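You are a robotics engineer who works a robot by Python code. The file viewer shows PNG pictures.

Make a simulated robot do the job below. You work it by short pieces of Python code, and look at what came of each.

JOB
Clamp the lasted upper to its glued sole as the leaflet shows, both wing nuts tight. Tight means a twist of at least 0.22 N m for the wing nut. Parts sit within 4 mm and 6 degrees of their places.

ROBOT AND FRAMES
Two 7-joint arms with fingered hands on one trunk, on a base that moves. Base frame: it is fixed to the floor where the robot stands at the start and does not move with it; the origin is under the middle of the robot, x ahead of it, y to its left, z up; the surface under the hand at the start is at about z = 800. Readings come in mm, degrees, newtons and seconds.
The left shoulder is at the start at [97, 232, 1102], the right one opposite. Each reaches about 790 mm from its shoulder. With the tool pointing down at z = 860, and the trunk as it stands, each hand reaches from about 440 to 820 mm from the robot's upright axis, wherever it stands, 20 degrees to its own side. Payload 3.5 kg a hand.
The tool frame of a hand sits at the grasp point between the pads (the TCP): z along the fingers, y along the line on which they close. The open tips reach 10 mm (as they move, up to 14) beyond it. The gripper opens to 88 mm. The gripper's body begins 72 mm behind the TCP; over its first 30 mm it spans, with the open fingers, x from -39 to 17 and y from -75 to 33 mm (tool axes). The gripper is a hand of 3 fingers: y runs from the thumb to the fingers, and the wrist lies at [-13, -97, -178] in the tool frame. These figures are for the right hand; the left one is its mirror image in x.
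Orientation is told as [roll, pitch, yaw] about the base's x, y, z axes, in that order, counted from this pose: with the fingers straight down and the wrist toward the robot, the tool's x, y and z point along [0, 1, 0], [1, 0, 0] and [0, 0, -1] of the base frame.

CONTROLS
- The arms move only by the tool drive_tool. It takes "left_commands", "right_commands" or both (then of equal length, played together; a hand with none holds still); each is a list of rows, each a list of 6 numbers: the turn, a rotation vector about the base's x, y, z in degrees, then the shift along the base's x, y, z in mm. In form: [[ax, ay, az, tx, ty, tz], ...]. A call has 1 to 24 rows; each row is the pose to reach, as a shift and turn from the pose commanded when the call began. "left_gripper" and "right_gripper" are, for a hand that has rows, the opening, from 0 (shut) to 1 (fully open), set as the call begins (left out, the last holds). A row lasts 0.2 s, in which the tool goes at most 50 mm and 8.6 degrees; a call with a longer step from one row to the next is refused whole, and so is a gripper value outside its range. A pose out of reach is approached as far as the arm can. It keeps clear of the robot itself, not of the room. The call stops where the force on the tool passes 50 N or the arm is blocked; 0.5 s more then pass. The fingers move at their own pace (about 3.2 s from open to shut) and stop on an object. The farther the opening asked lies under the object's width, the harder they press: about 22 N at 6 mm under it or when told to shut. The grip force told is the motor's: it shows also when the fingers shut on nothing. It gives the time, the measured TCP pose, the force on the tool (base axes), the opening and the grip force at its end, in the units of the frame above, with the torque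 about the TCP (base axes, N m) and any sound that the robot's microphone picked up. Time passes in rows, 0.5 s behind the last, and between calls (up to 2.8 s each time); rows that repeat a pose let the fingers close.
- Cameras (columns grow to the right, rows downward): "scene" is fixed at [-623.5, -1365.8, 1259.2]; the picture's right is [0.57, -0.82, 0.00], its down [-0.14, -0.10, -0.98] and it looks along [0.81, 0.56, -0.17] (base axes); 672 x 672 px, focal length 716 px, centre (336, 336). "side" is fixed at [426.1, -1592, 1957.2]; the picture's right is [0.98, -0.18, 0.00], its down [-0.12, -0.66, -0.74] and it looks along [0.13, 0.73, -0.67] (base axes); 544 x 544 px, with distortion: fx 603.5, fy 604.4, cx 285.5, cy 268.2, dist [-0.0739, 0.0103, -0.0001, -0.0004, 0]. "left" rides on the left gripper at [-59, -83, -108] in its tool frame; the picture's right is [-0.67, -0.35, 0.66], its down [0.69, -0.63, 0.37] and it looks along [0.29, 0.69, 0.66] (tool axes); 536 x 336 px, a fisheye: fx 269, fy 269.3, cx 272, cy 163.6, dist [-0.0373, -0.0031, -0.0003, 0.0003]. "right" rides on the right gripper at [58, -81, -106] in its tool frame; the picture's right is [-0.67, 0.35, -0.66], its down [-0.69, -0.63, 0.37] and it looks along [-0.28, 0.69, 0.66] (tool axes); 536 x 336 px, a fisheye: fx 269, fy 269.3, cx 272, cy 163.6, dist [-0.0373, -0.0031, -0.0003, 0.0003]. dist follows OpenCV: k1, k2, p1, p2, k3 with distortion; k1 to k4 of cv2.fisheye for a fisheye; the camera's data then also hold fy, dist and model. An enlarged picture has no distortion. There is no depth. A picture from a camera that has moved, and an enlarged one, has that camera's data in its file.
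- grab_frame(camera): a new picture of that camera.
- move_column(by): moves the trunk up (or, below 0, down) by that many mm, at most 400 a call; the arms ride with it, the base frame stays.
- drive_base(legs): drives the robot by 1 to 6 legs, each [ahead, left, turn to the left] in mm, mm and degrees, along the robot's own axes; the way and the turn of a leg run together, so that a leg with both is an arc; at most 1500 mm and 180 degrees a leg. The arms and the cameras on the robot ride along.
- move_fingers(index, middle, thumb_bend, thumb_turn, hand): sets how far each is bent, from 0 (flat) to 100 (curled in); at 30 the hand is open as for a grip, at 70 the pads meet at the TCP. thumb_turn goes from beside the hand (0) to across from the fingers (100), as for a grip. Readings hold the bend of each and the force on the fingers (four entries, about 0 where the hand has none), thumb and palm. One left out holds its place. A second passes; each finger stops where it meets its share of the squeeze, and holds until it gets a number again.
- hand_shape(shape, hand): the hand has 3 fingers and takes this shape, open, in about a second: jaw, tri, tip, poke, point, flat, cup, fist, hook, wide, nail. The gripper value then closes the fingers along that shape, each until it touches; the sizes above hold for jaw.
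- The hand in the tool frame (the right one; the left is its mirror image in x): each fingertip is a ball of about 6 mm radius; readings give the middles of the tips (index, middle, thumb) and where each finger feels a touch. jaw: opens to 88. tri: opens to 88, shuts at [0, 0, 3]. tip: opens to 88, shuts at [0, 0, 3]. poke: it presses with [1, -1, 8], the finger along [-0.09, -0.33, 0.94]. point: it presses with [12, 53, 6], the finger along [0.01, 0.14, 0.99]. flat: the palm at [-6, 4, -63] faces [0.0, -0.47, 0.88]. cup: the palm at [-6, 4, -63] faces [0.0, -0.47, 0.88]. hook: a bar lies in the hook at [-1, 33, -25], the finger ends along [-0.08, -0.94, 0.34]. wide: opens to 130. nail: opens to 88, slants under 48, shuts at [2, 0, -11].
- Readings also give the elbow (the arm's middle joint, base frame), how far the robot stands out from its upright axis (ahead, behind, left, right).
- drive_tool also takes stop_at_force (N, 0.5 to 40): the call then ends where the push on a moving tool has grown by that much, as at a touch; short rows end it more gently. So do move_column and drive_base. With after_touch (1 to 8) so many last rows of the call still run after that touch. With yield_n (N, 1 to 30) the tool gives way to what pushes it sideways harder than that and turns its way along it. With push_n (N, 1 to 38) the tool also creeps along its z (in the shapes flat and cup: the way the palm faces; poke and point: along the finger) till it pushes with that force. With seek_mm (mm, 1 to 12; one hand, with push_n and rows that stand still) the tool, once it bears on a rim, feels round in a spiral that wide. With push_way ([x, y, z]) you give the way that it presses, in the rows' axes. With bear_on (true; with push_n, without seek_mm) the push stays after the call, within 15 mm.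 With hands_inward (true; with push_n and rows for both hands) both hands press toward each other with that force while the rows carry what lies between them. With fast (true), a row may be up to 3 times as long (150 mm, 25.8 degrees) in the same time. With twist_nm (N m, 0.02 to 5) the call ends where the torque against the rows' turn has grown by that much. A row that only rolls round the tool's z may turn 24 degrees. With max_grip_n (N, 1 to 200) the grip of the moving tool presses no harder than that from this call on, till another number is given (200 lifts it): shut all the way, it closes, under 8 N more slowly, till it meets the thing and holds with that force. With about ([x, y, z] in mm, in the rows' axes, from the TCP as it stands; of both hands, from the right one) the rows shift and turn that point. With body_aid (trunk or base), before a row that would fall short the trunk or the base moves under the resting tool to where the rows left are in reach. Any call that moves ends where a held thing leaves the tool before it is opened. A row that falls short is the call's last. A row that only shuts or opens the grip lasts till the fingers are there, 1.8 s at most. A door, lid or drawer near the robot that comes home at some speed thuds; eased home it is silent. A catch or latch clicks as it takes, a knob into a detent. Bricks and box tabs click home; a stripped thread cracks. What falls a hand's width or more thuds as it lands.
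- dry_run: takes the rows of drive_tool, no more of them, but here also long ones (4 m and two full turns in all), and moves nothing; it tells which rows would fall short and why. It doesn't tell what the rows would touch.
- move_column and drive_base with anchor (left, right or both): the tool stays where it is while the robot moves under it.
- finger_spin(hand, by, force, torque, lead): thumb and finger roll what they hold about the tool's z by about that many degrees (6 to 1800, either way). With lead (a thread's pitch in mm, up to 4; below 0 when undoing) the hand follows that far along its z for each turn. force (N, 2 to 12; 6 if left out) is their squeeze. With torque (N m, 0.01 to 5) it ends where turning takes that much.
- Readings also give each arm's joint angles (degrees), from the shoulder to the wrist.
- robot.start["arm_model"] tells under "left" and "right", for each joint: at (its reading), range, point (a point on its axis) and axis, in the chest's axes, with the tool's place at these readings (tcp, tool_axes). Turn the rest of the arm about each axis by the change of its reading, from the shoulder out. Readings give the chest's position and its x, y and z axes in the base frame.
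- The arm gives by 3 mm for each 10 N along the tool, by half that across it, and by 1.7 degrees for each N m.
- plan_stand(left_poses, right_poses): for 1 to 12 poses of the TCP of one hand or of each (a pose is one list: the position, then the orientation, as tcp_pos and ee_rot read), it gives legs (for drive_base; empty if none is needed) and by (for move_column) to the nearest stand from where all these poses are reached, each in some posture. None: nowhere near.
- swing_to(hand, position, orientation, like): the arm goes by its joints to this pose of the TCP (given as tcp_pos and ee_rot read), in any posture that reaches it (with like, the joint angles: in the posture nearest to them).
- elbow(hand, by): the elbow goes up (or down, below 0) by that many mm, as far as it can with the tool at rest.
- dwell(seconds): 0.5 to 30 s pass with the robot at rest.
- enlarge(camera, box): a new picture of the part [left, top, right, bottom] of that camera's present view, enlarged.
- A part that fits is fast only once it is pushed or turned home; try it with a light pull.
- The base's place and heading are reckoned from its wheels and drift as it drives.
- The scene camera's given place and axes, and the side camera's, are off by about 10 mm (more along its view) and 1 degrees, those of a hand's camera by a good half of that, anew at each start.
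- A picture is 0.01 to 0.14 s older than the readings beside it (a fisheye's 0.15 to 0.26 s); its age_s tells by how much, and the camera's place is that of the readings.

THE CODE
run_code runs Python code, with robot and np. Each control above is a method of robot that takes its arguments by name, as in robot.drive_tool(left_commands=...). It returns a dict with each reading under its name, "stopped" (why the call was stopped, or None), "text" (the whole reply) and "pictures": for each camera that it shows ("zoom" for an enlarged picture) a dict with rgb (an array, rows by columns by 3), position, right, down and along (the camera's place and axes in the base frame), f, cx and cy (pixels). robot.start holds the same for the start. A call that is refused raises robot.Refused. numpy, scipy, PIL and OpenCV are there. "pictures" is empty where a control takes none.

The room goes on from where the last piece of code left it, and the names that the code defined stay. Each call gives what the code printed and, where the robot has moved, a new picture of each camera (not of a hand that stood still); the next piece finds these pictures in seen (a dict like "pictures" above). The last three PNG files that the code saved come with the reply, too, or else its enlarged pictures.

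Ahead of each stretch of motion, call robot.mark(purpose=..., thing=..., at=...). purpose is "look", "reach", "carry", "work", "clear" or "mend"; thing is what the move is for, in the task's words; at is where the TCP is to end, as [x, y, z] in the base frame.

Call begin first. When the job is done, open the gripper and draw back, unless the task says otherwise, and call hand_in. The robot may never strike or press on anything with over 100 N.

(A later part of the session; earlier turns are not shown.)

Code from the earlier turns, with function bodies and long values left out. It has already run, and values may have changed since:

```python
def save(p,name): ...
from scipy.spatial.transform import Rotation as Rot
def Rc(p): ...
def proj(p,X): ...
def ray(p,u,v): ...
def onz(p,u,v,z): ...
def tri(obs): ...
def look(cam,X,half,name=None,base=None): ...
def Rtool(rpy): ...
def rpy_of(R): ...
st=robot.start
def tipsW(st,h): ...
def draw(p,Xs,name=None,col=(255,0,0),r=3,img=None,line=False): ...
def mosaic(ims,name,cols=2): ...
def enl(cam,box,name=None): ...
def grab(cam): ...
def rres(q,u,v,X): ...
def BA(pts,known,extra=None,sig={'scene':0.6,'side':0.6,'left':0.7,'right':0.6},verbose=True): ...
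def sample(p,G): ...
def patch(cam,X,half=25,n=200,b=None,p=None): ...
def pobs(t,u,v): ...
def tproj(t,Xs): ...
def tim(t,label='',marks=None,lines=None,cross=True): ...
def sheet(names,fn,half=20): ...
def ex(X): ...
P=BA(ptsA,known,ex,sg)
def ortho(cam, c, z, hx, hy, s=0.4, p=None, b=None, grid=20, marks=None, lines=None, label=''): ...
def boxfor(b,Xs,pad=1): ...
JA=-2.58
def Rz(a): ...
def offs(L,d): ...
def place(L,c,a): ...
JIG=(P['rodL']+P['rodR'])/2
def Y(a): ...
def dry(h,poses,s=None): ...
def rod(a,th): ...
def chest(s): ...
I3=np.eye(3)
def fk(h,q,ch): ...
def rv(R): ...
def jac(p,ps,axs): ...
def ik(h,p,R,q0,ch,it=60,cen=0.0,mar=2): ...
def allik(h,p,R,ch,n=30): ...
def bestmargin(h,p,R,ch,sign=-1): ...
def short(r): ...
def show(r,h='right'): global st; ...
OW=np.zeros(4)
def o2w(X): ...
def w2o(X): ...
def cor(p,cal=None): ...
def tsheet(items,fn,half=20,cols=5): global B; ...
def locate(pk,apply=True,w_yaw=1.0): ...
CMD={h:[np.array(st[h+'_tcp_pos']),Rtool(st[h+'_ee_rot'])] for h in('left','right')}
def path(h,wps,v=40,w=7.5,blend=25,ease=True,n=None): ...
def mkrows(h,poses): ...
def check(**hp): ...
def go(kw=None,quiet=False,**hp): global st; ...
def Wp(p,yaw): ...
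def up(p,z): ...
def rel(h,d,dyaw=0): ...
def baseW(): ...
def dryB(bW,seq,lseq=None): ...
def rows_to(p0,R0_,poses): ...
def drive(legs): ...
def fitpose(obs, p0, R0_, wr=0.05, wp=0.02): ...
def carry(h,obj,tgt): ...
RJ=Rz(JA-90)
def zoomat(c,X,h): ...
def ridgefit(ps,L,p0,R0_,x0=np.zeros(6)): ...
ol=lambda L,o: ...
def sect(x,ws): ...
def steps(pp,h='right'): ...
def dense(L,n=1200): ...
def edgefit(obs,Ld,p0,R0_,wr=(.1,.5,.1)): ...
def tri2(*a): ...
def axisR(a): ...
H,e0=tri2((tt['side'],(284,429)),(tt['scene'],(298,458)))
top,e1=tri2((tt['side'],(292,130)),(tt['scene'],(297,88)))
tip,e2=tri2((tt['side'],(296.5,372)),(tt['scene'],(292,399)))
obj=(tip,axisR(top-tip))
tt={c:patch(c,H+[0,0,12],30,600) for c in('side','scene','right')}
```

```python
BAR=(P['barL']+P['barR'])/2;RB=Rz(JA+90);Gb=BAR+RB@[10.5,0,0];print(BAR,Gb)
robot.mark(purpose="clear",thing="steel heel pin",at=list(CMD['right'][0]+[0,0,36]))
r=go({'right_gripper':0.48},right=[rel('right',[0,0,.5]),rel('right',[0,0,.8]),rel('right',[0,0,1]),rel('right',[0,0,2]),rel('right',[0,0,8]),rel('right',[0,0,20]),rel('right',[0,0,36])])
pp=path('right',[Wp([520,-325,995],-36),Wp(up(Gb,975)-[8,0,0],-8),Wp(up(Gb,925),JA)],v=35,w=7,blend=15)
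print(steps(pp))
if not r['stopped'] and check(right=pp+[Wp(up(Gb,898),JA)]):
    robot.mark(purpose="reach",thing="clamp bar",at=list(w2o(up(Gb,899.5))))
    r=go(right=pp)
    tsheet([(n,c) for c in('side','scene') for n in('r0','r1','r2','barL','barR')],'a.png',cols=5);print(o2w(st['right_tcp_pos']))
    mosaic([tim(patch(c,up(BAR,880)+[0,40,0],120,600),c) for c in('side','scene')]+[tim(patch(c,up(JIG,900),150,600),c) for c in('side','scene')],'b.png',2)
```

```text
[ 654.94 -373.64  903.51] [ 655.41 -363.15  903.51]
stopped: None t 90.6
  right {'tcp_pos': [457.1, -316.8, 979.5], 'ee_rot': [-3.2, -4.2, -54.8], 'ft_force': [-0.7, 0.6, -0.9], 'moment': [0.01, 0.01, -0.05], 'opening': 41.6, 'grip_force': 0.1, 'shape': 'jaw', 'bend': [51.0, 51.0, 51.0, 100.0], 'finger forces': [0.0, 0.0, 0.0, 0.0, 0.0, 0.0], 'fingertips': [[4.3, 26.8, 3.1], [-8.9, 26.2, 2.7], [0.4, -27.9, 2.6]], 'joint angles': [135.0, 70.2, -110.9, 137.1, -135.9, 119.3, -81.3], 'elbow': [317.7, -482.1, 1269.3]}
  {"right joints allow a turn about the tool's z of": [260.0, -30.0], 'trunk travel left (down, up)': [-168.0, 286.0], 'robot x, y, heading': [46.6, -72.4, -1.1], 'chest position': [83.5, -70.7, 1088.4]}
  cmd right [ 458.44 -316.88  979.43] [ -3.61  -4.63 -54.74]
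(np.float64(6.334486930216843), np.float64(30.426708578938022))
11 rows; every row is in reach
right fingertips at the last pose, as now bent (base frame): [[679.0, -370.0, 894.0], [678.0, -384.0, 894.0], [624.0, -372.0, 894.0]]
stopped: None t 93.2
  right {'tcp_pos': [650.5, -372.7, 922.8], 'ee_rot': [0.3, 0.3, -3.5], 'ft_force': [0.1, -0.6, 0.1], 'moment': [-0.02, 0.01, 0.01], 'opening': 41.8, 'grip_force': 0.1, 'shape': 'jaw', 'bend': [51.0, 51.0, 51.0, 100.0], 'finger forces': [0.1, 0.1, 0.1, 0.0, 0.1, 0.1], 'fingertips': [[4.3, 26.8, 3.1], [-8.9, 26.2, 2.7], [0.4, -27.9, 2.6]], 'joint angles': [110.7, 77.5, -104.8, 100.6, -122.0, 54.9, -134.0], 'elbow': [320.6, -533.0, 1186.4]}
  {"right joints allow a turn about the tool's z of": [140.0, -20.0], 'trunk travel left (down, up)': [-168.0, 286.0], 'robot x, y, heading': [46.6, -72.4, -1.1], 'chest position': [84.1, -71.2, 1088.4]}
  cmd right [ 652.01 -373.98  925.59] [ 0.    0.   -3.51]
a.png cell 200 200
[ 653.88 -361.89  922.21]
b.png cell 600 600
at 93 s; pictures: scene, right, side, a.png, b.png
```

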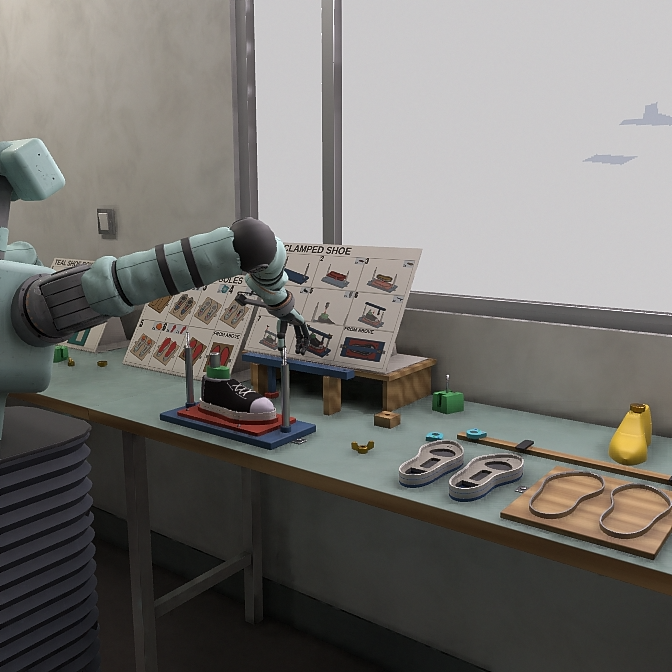

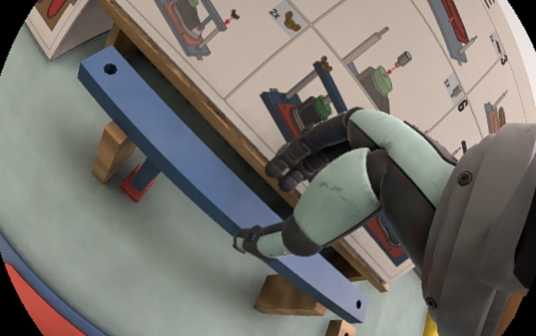

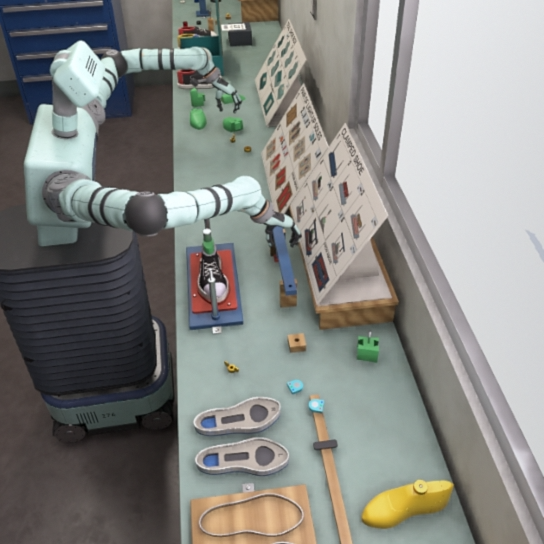

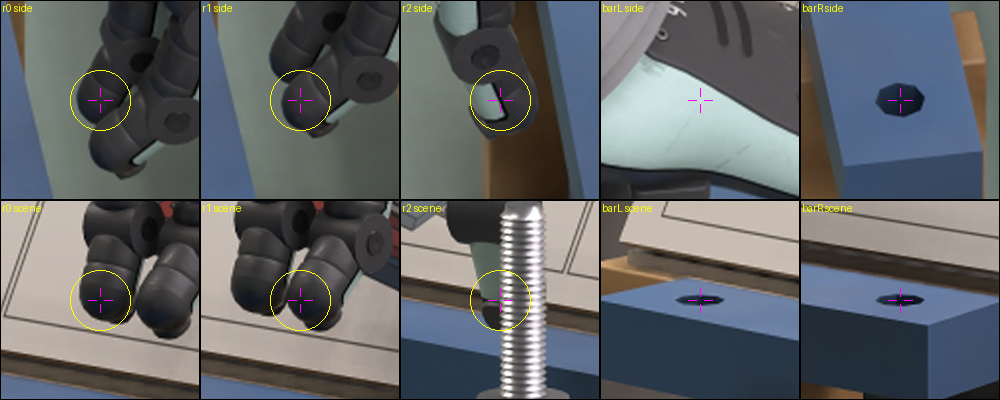

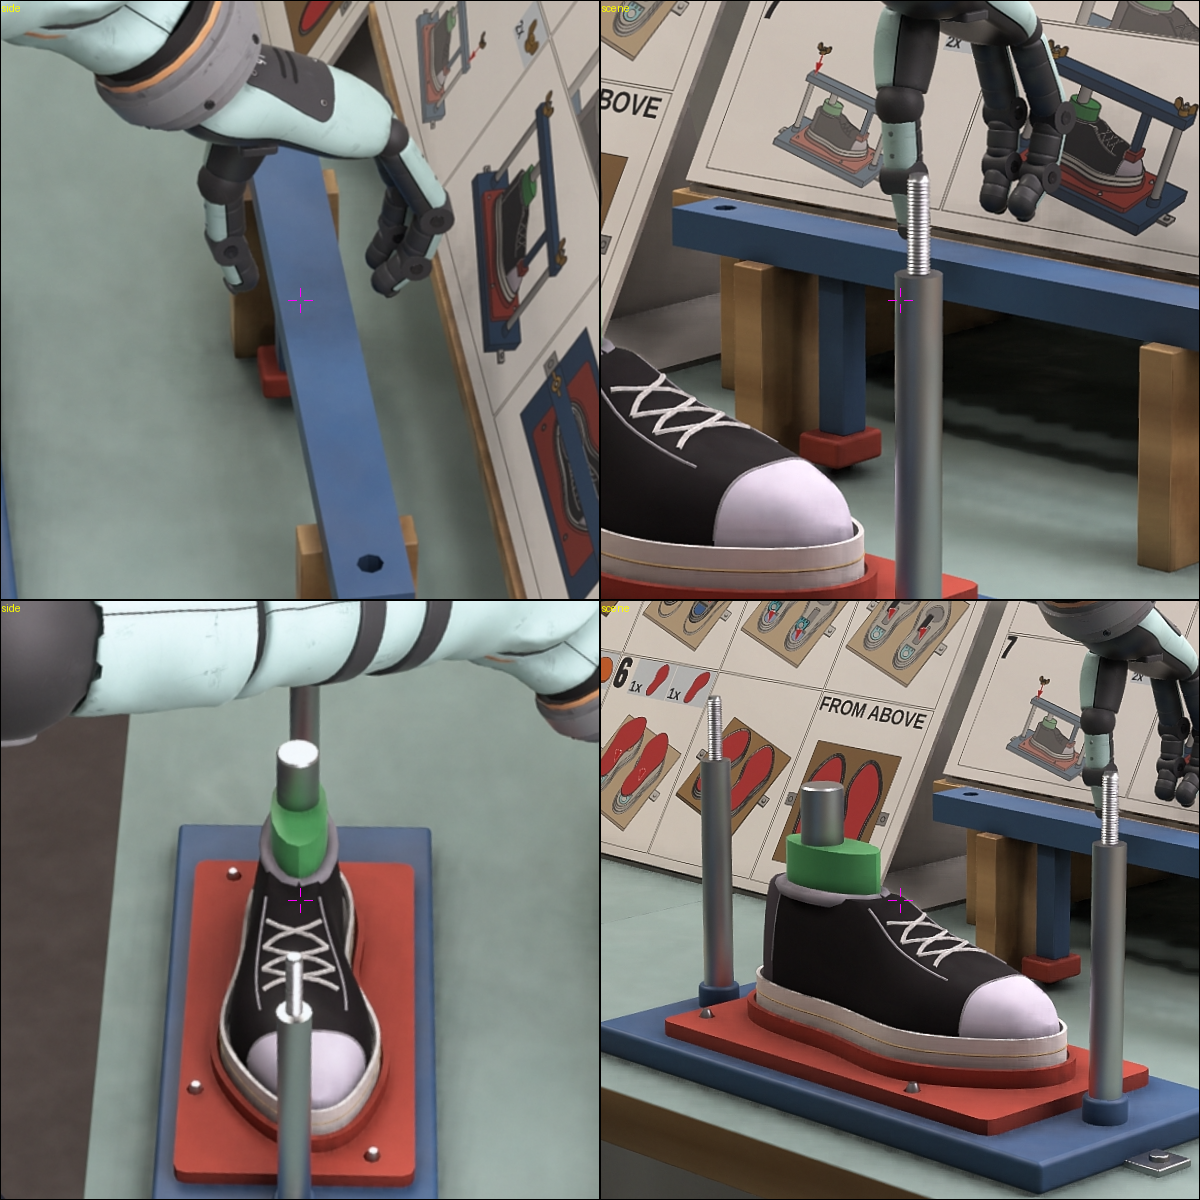

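```python
r=go(right=path('right',[rel('right',[0,0,-24.3])],v=12),quiet=True)
r=go({'right_gripper':0.0},right=[rel('right',[0,0,0])]*2)
if st['right_grip_force']>15 and st['right_opening']>15:
    pre=grab('right')
    robot.mark(purpose="carry",thing="clamp bar",at=list(w2o([460,-375,962])))
    r=go(right=path('right',[rel('right',[0,0,30])],v=10))
    for n,s in(('bT',1),('bH',-1)): P[n]=BAR+RB@[137.9*s,0,30]
    tsheet([(n,c) for n in('bT','bH') for c in('side','scene','right') ],'a.png',cols=3)
    mosaic([pre,grab('right')]+[tim(patch(c,up(BAR,900),160,536),c) for c in('side','scene')],'b.png',2)
```

```text
stopped: None t 96.7
  right {'tcp_pos': [651.1, -373.5, 899.1], 'ee_rot': [0.3, 0.3, -3.8], 'ft_force': [0.2, -0.7, -0.6], 'mean force': [0.34, -0.3, 0.1], 'moment': [-0.03, 0.0, 0.0], 'opening': 20.4, 'grip_force': 21.9, 'shape': 'jaw', 'bend': [61.0, 60.0, 60.0, 100.0], 'finger forces': [13.7, 7.9, 0.0, 0.0, 21.5, 0.0], 'fingertips': [[6.0, 15.9, 3.0], [-8.6, 17.5, 2.9], [-0.2, -17.8, 2.6]], 'touch': [[5.9, 12.7, 3.2], [-10.4, 13.6, 2.7], [0.0, -14.7, 3.3]], 'joint angles': [109.4, 76.4, -107.0, 100.7, -124.3, 51.7, -129.8], 'elbow': [324.5, -526.4, 1183.8]}
  {"right joints allow a turn about the tool's z of": [140.0, -20.0], 'trunk travel left (down, up)': [-168.0, 286.0], 'robot x, y, heading': [46.6, -72.4, -1.1], 'chest position': [84.1, -73.3, 1087.1]}
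  cmd right [ 652.01 -373.98  901.29] [ 0.    0.   -3.51]
stopped: None t 97.9
  right {'tcp_pos': [651.7, -373.0, 930.9], 'ee_rot': [0.4, 0.3, -3.6], 'ft_force': [-0.6, 0.4, -5.0], 'moment': [-0.06, -0.03, 0.0], 'opening': 19.8, 'grip_force': 21.9, 'shape': 'jaw', 'bend': [61.0, 60.0, 60.0, 100.0], 'finger forces': [13.5, 7.8, 0.0, 0.1, 21.2, 0.1], 'fingertips': [[6.0, 15.9, 3.0], [-8.6, 17.5, 2.9], [-0.2, -17.8, 2.6]], 'touch': [[6.7, 13.3, 3.3], [-9.7, 13.2, 2.8], [-0.5, -14.9, 3.0]], 'joint angles': [112.8, 77.7, -106.2, 100.6, -120.6, 55.0, -134.7], 'elbow': [320.2, -530.3, 1193.6]}
  {"right joints allow a turn about the tool's z of": [140.0, -20.0], 'trunk travel left (down, up)': [-168.0, 286.0], 'robot x, y, heading': [46.6, -72.4, -1.1], 'chest position': [84.9, -72.3, 1087.7]}
  cmd right [ 652.01 -373.98  931.29] [ 0.    0.   -3.51]
a.png cell 200 200
b.png cell 536 536
at 98 s; pictures: scene, right, side, a.png, b.png
```

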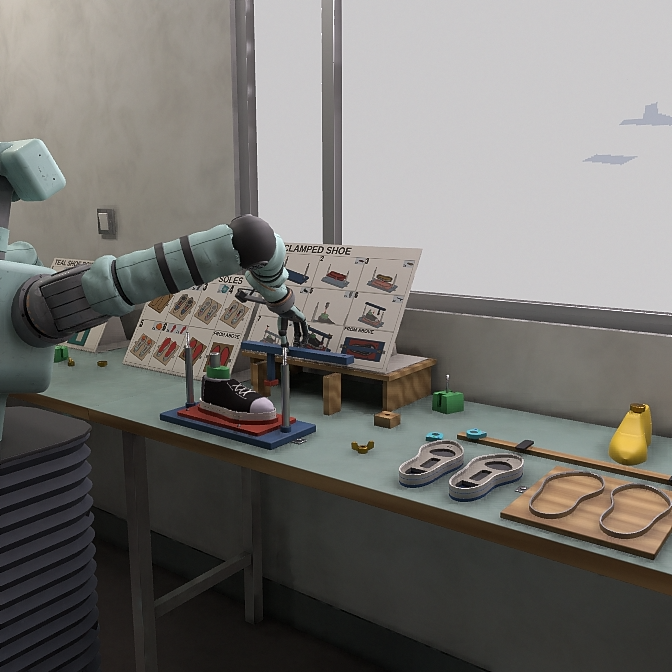

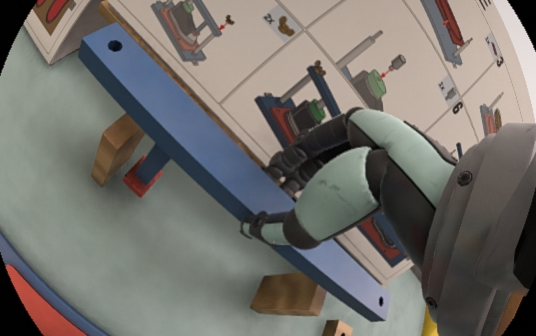

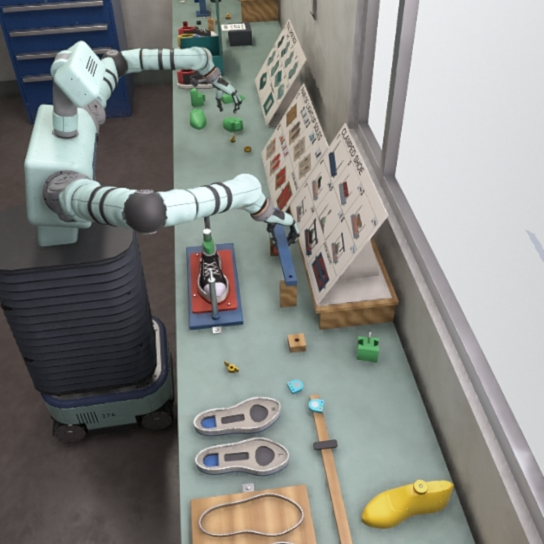

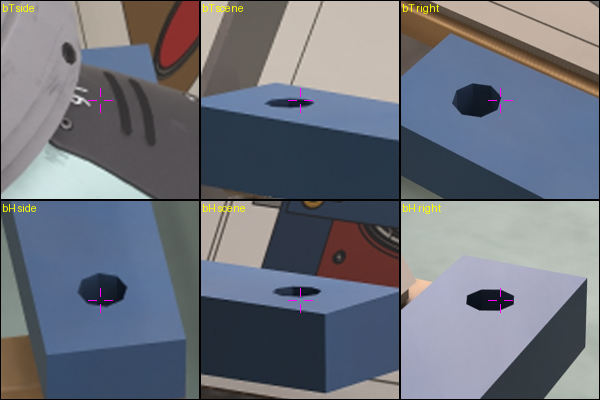

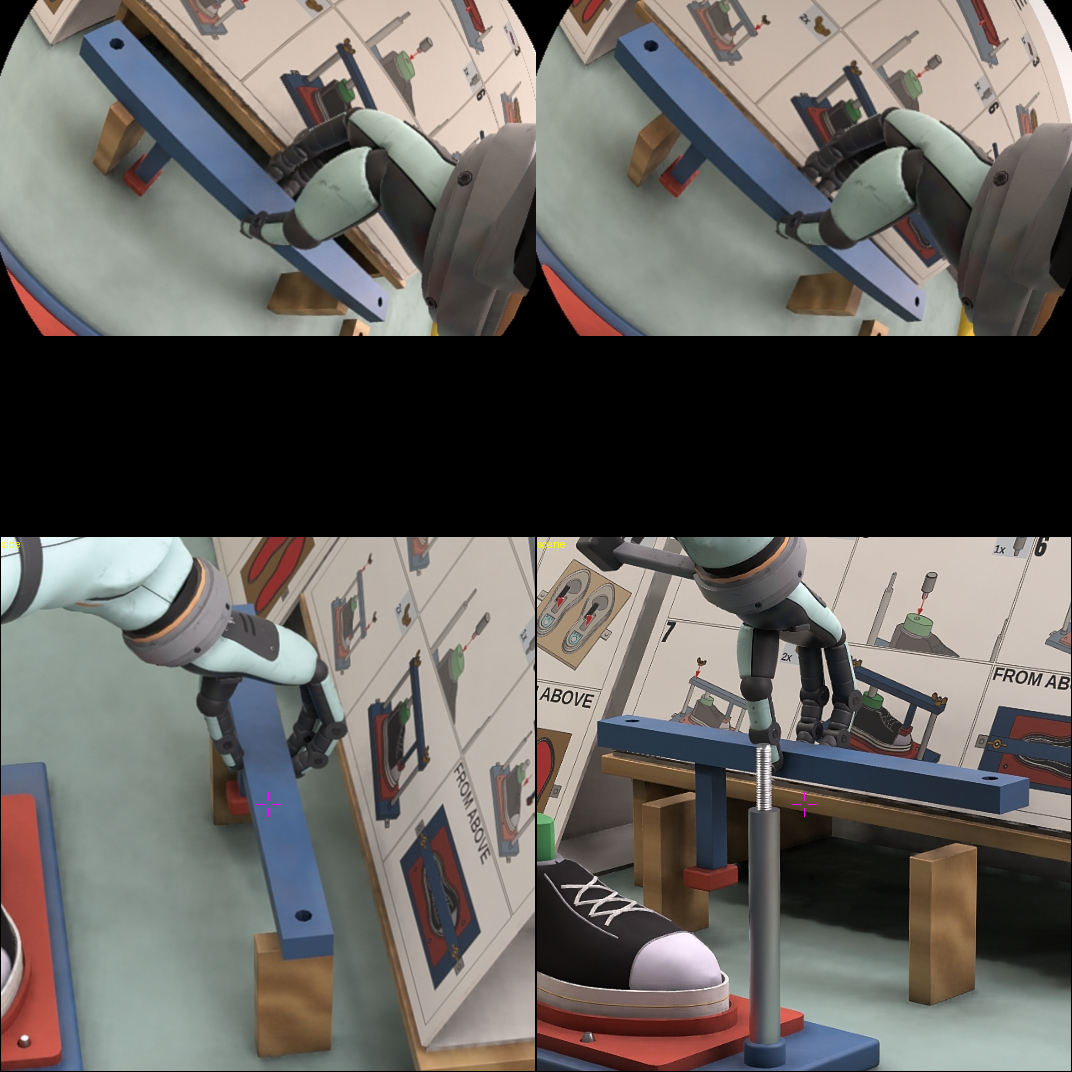

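```python
obj0=(BAR+[0.3,1.5,30.4],Rot.from_rotvec([-0.45,0,0],degrees=True).as_matrix()@RB)
tgt=[carry('right',obj0,o) for o in [([640,-372,1005],Rz(JA+90-8)),([550,-368,1040],Rz(JA+90-85)),(up(JIG,1035),Rz(JA+90-173)),(up(JIG,1014),RJ)]]
pp=path('right',tgt,v=30,w=7.5,blend=12);print(steps(pp))
BL=np.array([[x,y,-16] for x in np.linspace(-152,152,31) for y in(-14,14)]+[[72+a,b,z] for a in(-14,14) for b in(-14,14) for z in(-95,-80,-50)],float)
Rw=Rz(OW[3]);U0=(BL@obj0[1].T+obj0[0]-o2w(CMD['right'][0]))@(Rw@CMD['right'][1])
for p,R in pp:
    W=o2w(p)+U0@(Rw@R).T
    d=[np.hypot(np.maximum(0,np.hypot(*(W[:,:2]-c[:2]).T)-rr),np.maximum(0,W[:,2]-zt)).min() for c,rr,zt in[(P['rodL'],9,986),(P['rodR'],9,986),(H,11,952),(H,40,922)]]
    lf=((713+(W[:,1]+365)*.045+(W[:,2]-894)*.573-W[:,0])*.87).min()
    print(round(min(d)),round(lf),end=' | ')
if check(right=pp+[carry('right',obj0,(up(JIG,965),RJ))]):
    r=go(right=pp)
    for n,s in(('bT',1),('bH',-1)): P[n]=up(JIG,1014)+RJ@[137.9*s,0,0]
    tt={(n,c):patch(c,P[n]-[0,0,15],30,400) for n in('bT','bH') for c in('side','scene','right')}
    mosaic([tim(t,str(k),marks=[P[k[0]]],cross=False) for k,t in tt.items()],'a.png',3)
```

```text
(np.float64(7.312679998289238), np.float64(29.222136801264288))
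141 18 | 138 33 | 135 47 | 108 49 | 82 50 | 58 52 | 42 54 | 39 56 | 36 55 | 47 56 | 67 58 | 87 63 | 82 69 | 78 77 | 74 84 | 72 92 | 71 102 | 70 114 | 70 128 | 62 143 | 53 158 | 46 171 | 39 184 | 35 199 | 33 213 | 22 220 | 13 220 | 28 rows; every row is in reach
right fingertips at the last pose, as now bent (base frame): [[440.0, -386.0, 958.0], [440.0, -371.0, 958.0], [474.0, -382.0, 958.0]]
stopped: None t 104.1
  right {'tcp_pos': [455.7, -380.4, 1008.8], 'ee_rot': [1.0, -0.1, 176.1], 'ft_force': [-0.2, -0.5, -3.7], 'moment': [0.02, 0.02, 0.0], 'opening': 19.6, 'grip_force': 22.1, 'shape': 'jaw', 'bend': [61.0, 60.0, 59.0, 100.0], 'finger forces': [13.3, 7.9, 0.1, 0.1, 21.3, 0.1], 'fingertips': [[5.3, 15.7, 2.9], [-8.6, 17.5, 2.9], [-0.2, -17.8, 2.6]], 'touch': [[5.4, 13.2, 3.0], [-9.1, 14.1, 2.6], [-0.9, -14.6, 1.1]], 'joint angles': [120.0, 79.0, -101.7, 98.7, -98.7, 141.9, -10.3], 'elbow': [309.1, -527.0, 1219.5]}
  {"right joints allow a turn about the tool's z of": [140.0, -200.0], 'trunk travel left (down, up)': [-168.0, 286.0], 'robot x, y, heading': [46.6, -72.4, -1.1], 'chest position': [83.9, -72.6, 1086.8]}
  cmd right [ 456.61 -381.48 1011.45] [  0.45   0.02 176.49]
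a.png cell 400 400
at 104 s; pictures: scene, right, side, a.png
```

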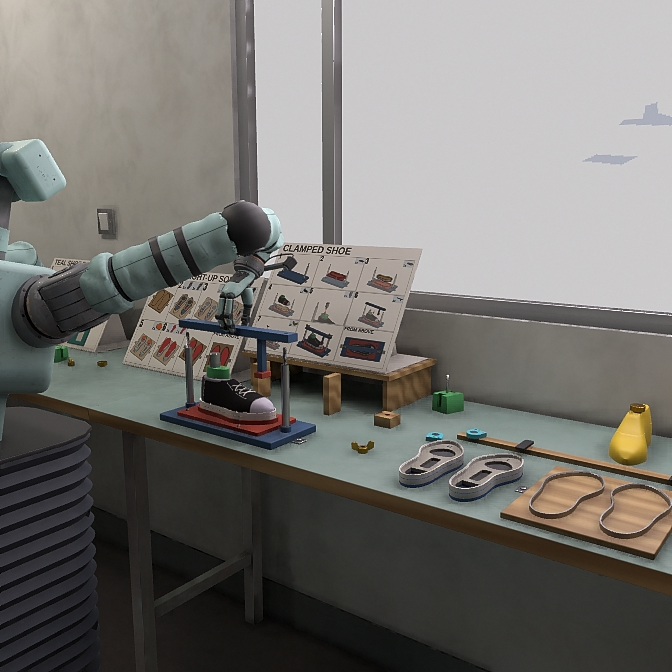

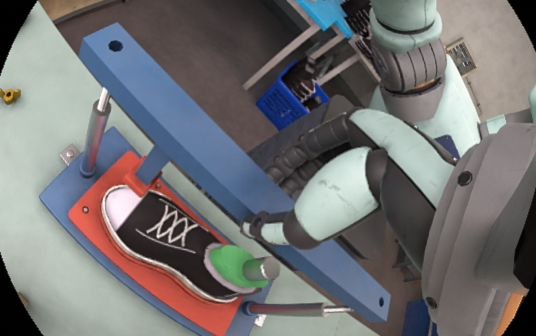

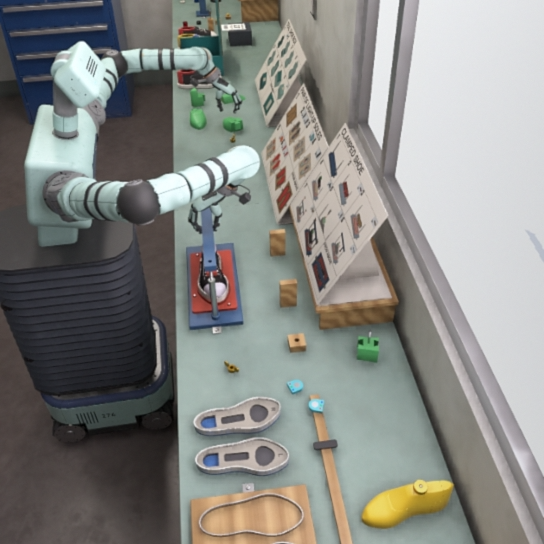

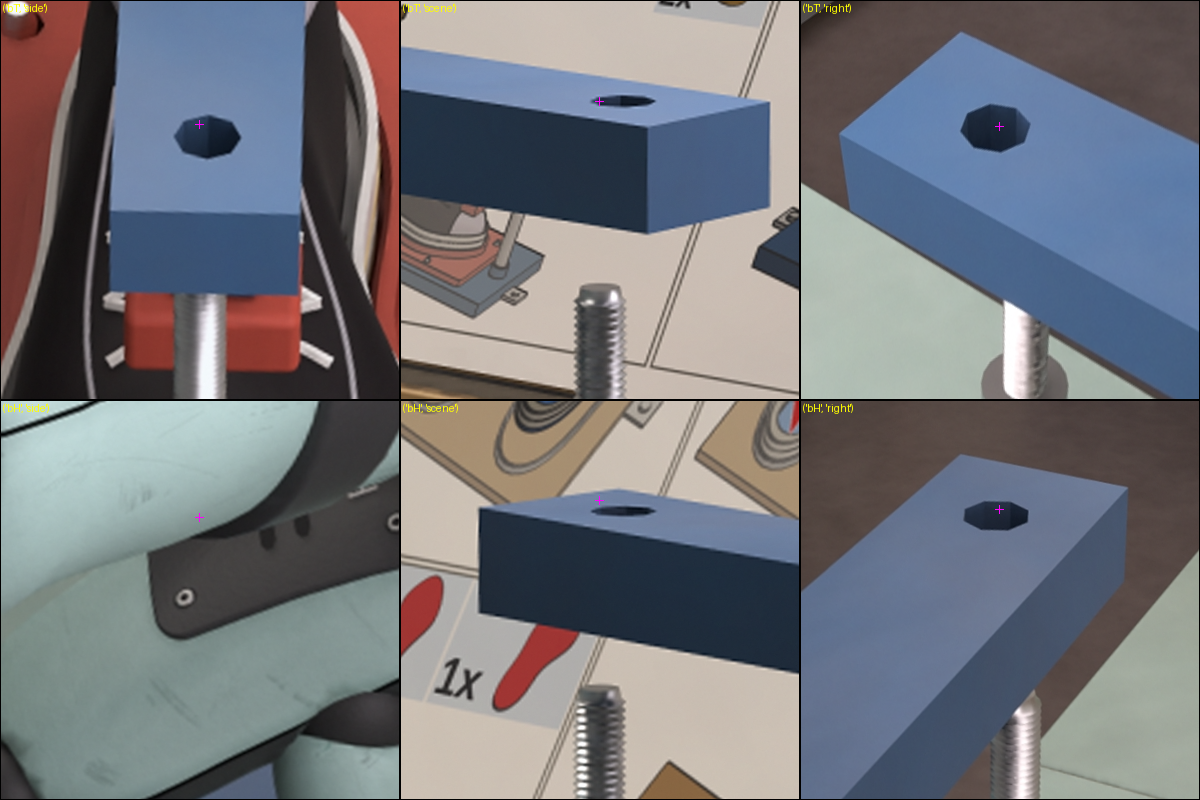

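```python
bT=[137.9,0,0];bH=[-137.9,0,0]
obj=fitpose([(tt['bT','side'],(207.5,137),bT,1),(tt['bT','scene'],(223,101),bT,1),(tt['bH','scene'],(223.5,111),bH,1)],up(JIG,1014),Rot.from_rotvec([0,.4,0],degrees=True).as_matrix()@RJ)
r=go(right=path('right',[carry('right',obj,(up(JIG,1004),RJ))],v=5))
def barlook(z):
    global tt
    for n,s in(('bT',1),('bH',-1)): P[n]=up(JIG,z)+RJ@[137.9*s,0,0]
    tt={(n,c):patch(c,P[n]-[0,0,10],24,400) for n in('bT','bH') for c in('side','scene','right')}
    mosaic([tim(t,str(k),marks=[P[k[0]]],cross=False) for k,t in tt.items()],'a.png',3)
barlook(1004)
```

```text
pos [ 461.64 -368.28 1013.59] rot off [-0.33  0.01 -0.1 ] res [0.1 0.1 0. ]
stopped: None t 105.2
  right {'tcp_pos': [456.0, -378.1, 1000.0], 'ee_rot': [0.2, 0.6, 176.7], 'ft_force': [-0.3, -0.2, -4.5], 'moment': [0.0, -0.02, 0.0], 'opening': 19.6, 'grip_force': 21.9, 'shape': 'jaw', 'bend': [61.0, 60.0, 59.0, 100.0], 'finger forces': [13.4, 8.0, 0.0, 0.0, 21.2, 0.1], 'fingertips': [[5.3, 15.7, 2.9], [-8.6, 17.5, 2.9], [0.0, -18.2, 1.5]], 'touch': [[4.9, 13.3, 3.0], [-9.1, 13.2, 3.7], [0.2, -14.9, 1.6]], 'joint angles': [118.2, 79.2, -100.3, 100.0, -97.5, 138.9, -8.2], 'elbow': [309.6, -527.0, 1211.6]}
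  {"right joints allow a turn about the tool's z of": [140.0, -200.0], 'trunk travel left (down, up)': [-168.0, 286.0], 'robot x, y, heading': [46.6, -72.4, -1.1], 'chest position': [83.6, -72.5, 1086.9]}
  cmd right [ 455.39 -377.99 1001.81] [  0.11   0.42 176.58]
a.png cell 400 400
at 105 s; pictures: scene, right, side, a.png
```

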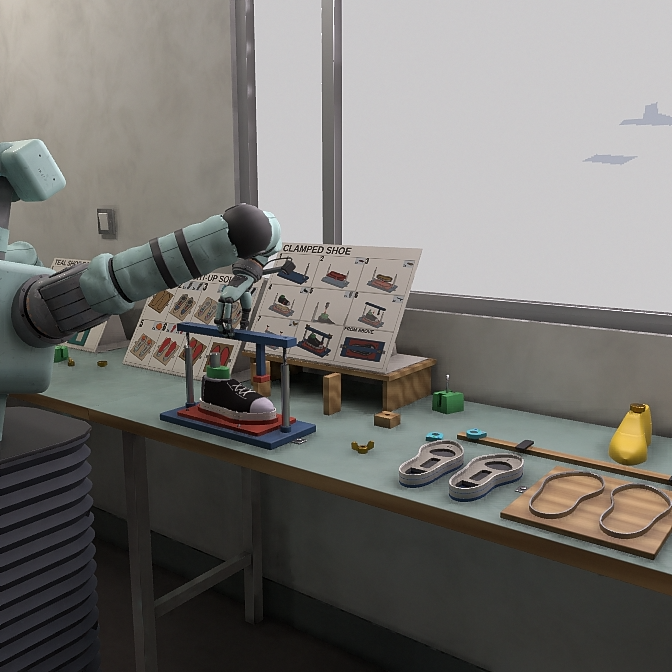

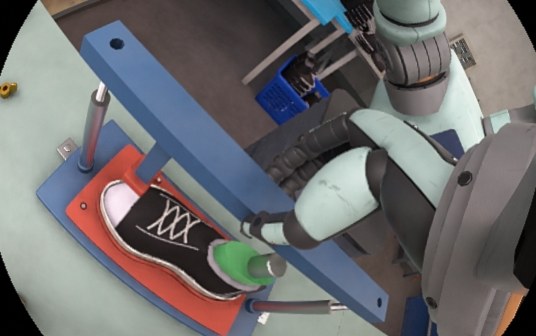

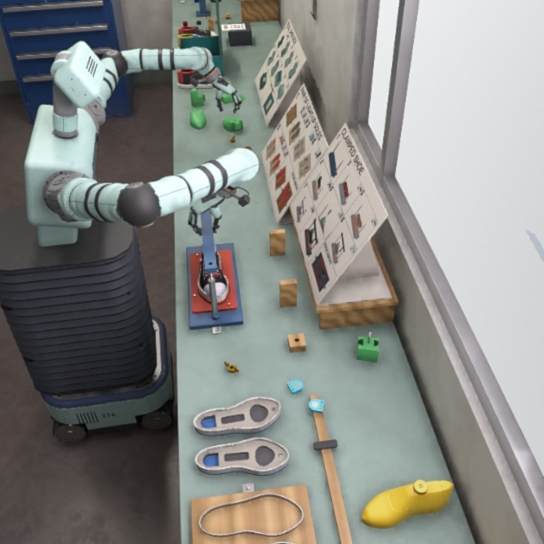

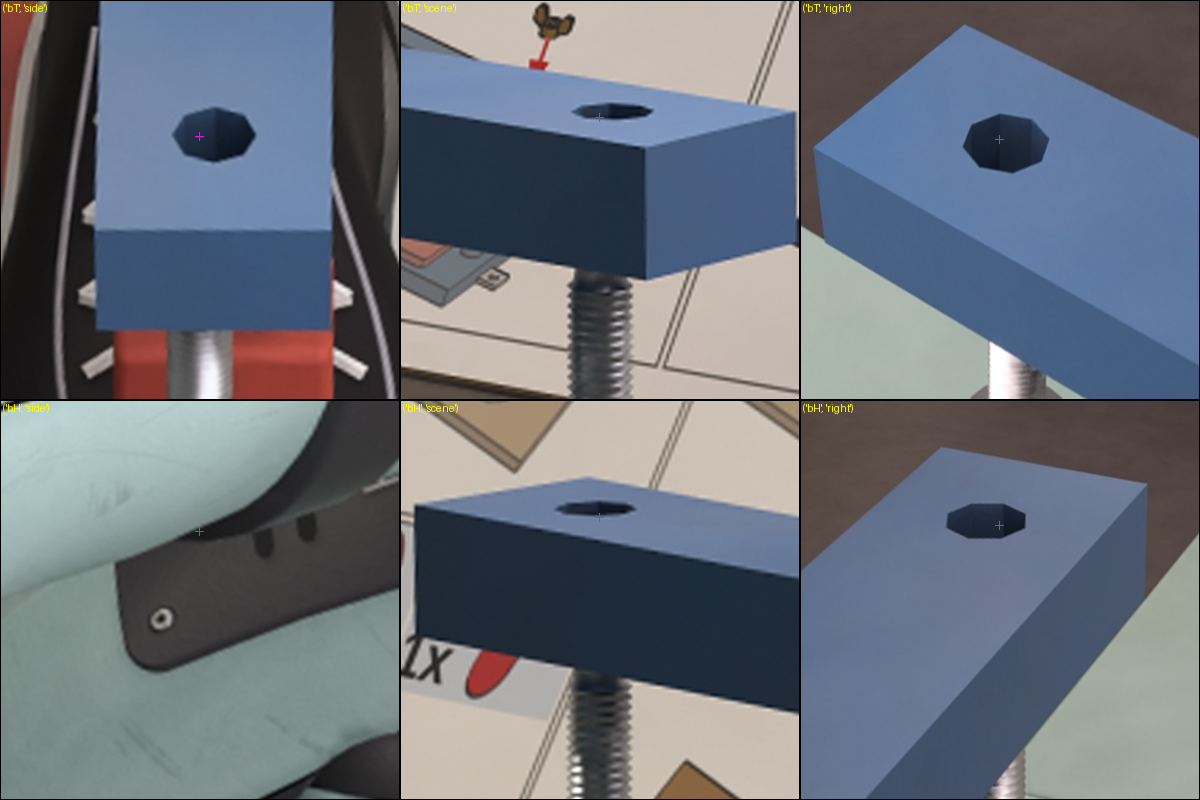

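```python
obj=fitpose([(tt['bT','side'],(214.5,135),bT,1),(tt['bT','scene'],(213,111),bT,1),(tt['bH','scene'],(195.5,108.5),bH,1)],up(JIG,1004),RJ)
r=go(right=path('right',[carry('right',obj,(up(JIG,1002.8),RJ))],v=5))
barlook(1002.8)
```

```text
pos [ 460.63 -365.3  1005.03] rot off [ 0.12 -0.01  0.6 ] res [0.08 0.08 0.  ]
stopped: None t 105.8
  right {'tcp_pos': [454.3, -377.3, 998.7], 'ee_rot': [0.3, 0.7, 175.8], 'ft_force': [0.1, -0.1, -3.2], 'moment': [-0.01, 0.05, -0.01], 'opening': 19.6, 'grip_force': 22.4, 'shape': 'jaw', 'bend': [61.0, 60.0, 59.0, 100.0], 'finger forces': [13.5, 7.7, 0.0, 0.1, 21.3, 0.0], 'fingertips': [[5.3, 15.7, 2.9], [-8.6, 17.5, 2.9], [0.0, -18.2, 1.5]], 'touch': [[4.7, 12.4, 2.9], [-8.5, 13.4, 3.4], [-0.4, -15.2, 1.9]], 'joint angles': [117.6, 79.2, -99.9, 100.0, -97.0, 138.3, -6.9], 'elbow': [307.1, -530.6, 1210.4]}
  {"right joints allow a turn about the tool's z of": [140.0, -200.0], 'trunk travel left (down, up)': [-168.0, 286.0], 'robot x, y, heading': [46.6, -72.4, -1.1], 'chest position': [83.6, -72.5, 1086.9]}
  cmd right [ 455.05 -377.49  999.6 ] [  0.23   0.42 175.98]
a.png cell 400 400
at 106 s; pictures: scene, side, a.png
```

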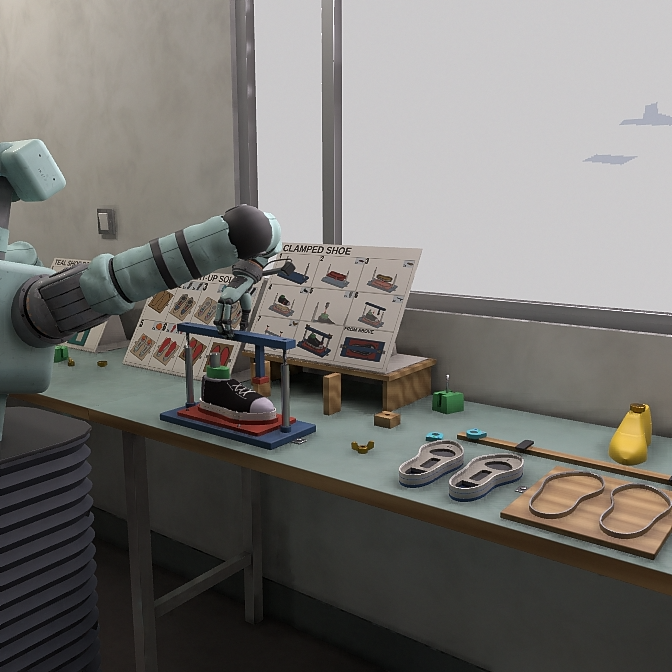

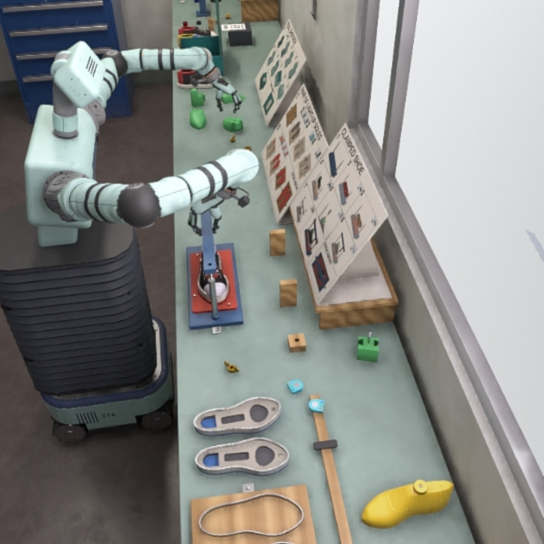

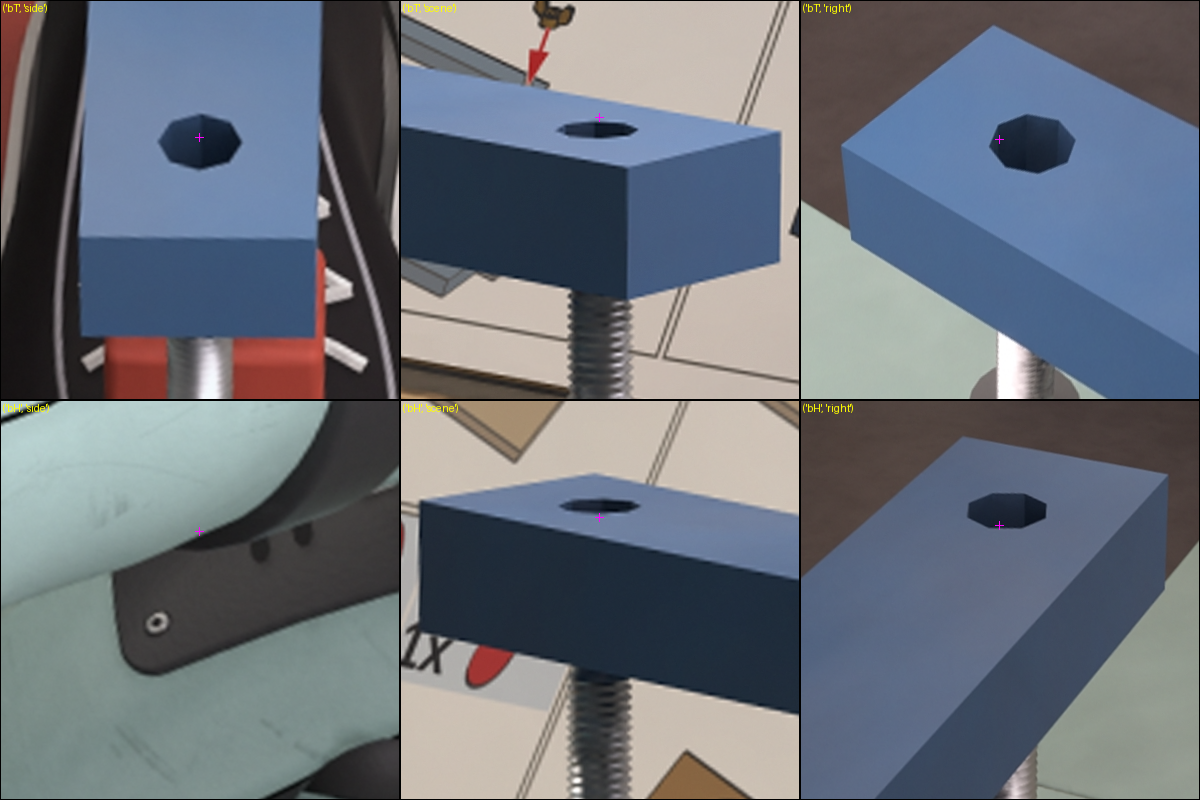

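```python
Rl=Rot.from_rotvec([-0.4,0,0],degrees=True).as_matrix()@CMD['right'][1]
r=go({'stop_at_force':7},right=[(CMD['right'][0]+[0,-0.2,-z],Rl) for z in(2,4,7,11,16,21,26,30,33,35,37)])
barlook(967.5)
mosaic([tim(patch(c,up(JIG,900),150,700),c,cross=False) for c in('side','scene')],'b.png',2)
```

```text
stopped: None t 108.5
  right {'tcp_pos': [455.0, -376.9, 962.5], 'ee_rot': [0.6, 0.9, 175.8], 'ft_force': [0.6, 0.6, 1.1], 'moment': [0.0, 0.02, 0.01], 'opening': 19.6, 'grip_force': 21.6, 'shape': 'jaw', 'bend': [61.0, 60.0, 59.0, 100.0], 'finger forces': [13.6, 8.0, 0.0, 0.1, 21.7, 0.1], 'fingertips': [[5.3, 15.7, 2.9], [-8.6, 17.5, 2.9], [0.0, -18.2, 1.5]], 'touch': [[4.9, 13.2, 2.6], [-9.1, 12.9, 2.8], [-0.7, -15.3, 2.2]], 'joint angles': [112.1, 78.8, -98.5, 101.8, -95.7, 131.4, -2.2], 'elbow': [314.1, -532.5, 1195.2]}
  {"right joints allow a turn about the tool's z of": [140.0, -150.0], 'trunk travel left (down, up)': [-168.0, 286.0], 'robot x, y, heading': [46.6, -72.4, -1.1], 'chest position': [83.8, -72.4, 1087.4]}
  cmd right [ 455.05 -377.69  962.6 ] [  0.63   0.45 175.98]
a.png cell 400 400
b.png cell 700 700
at 108 s; pictures: scene, right, side, a.png, b.png
```

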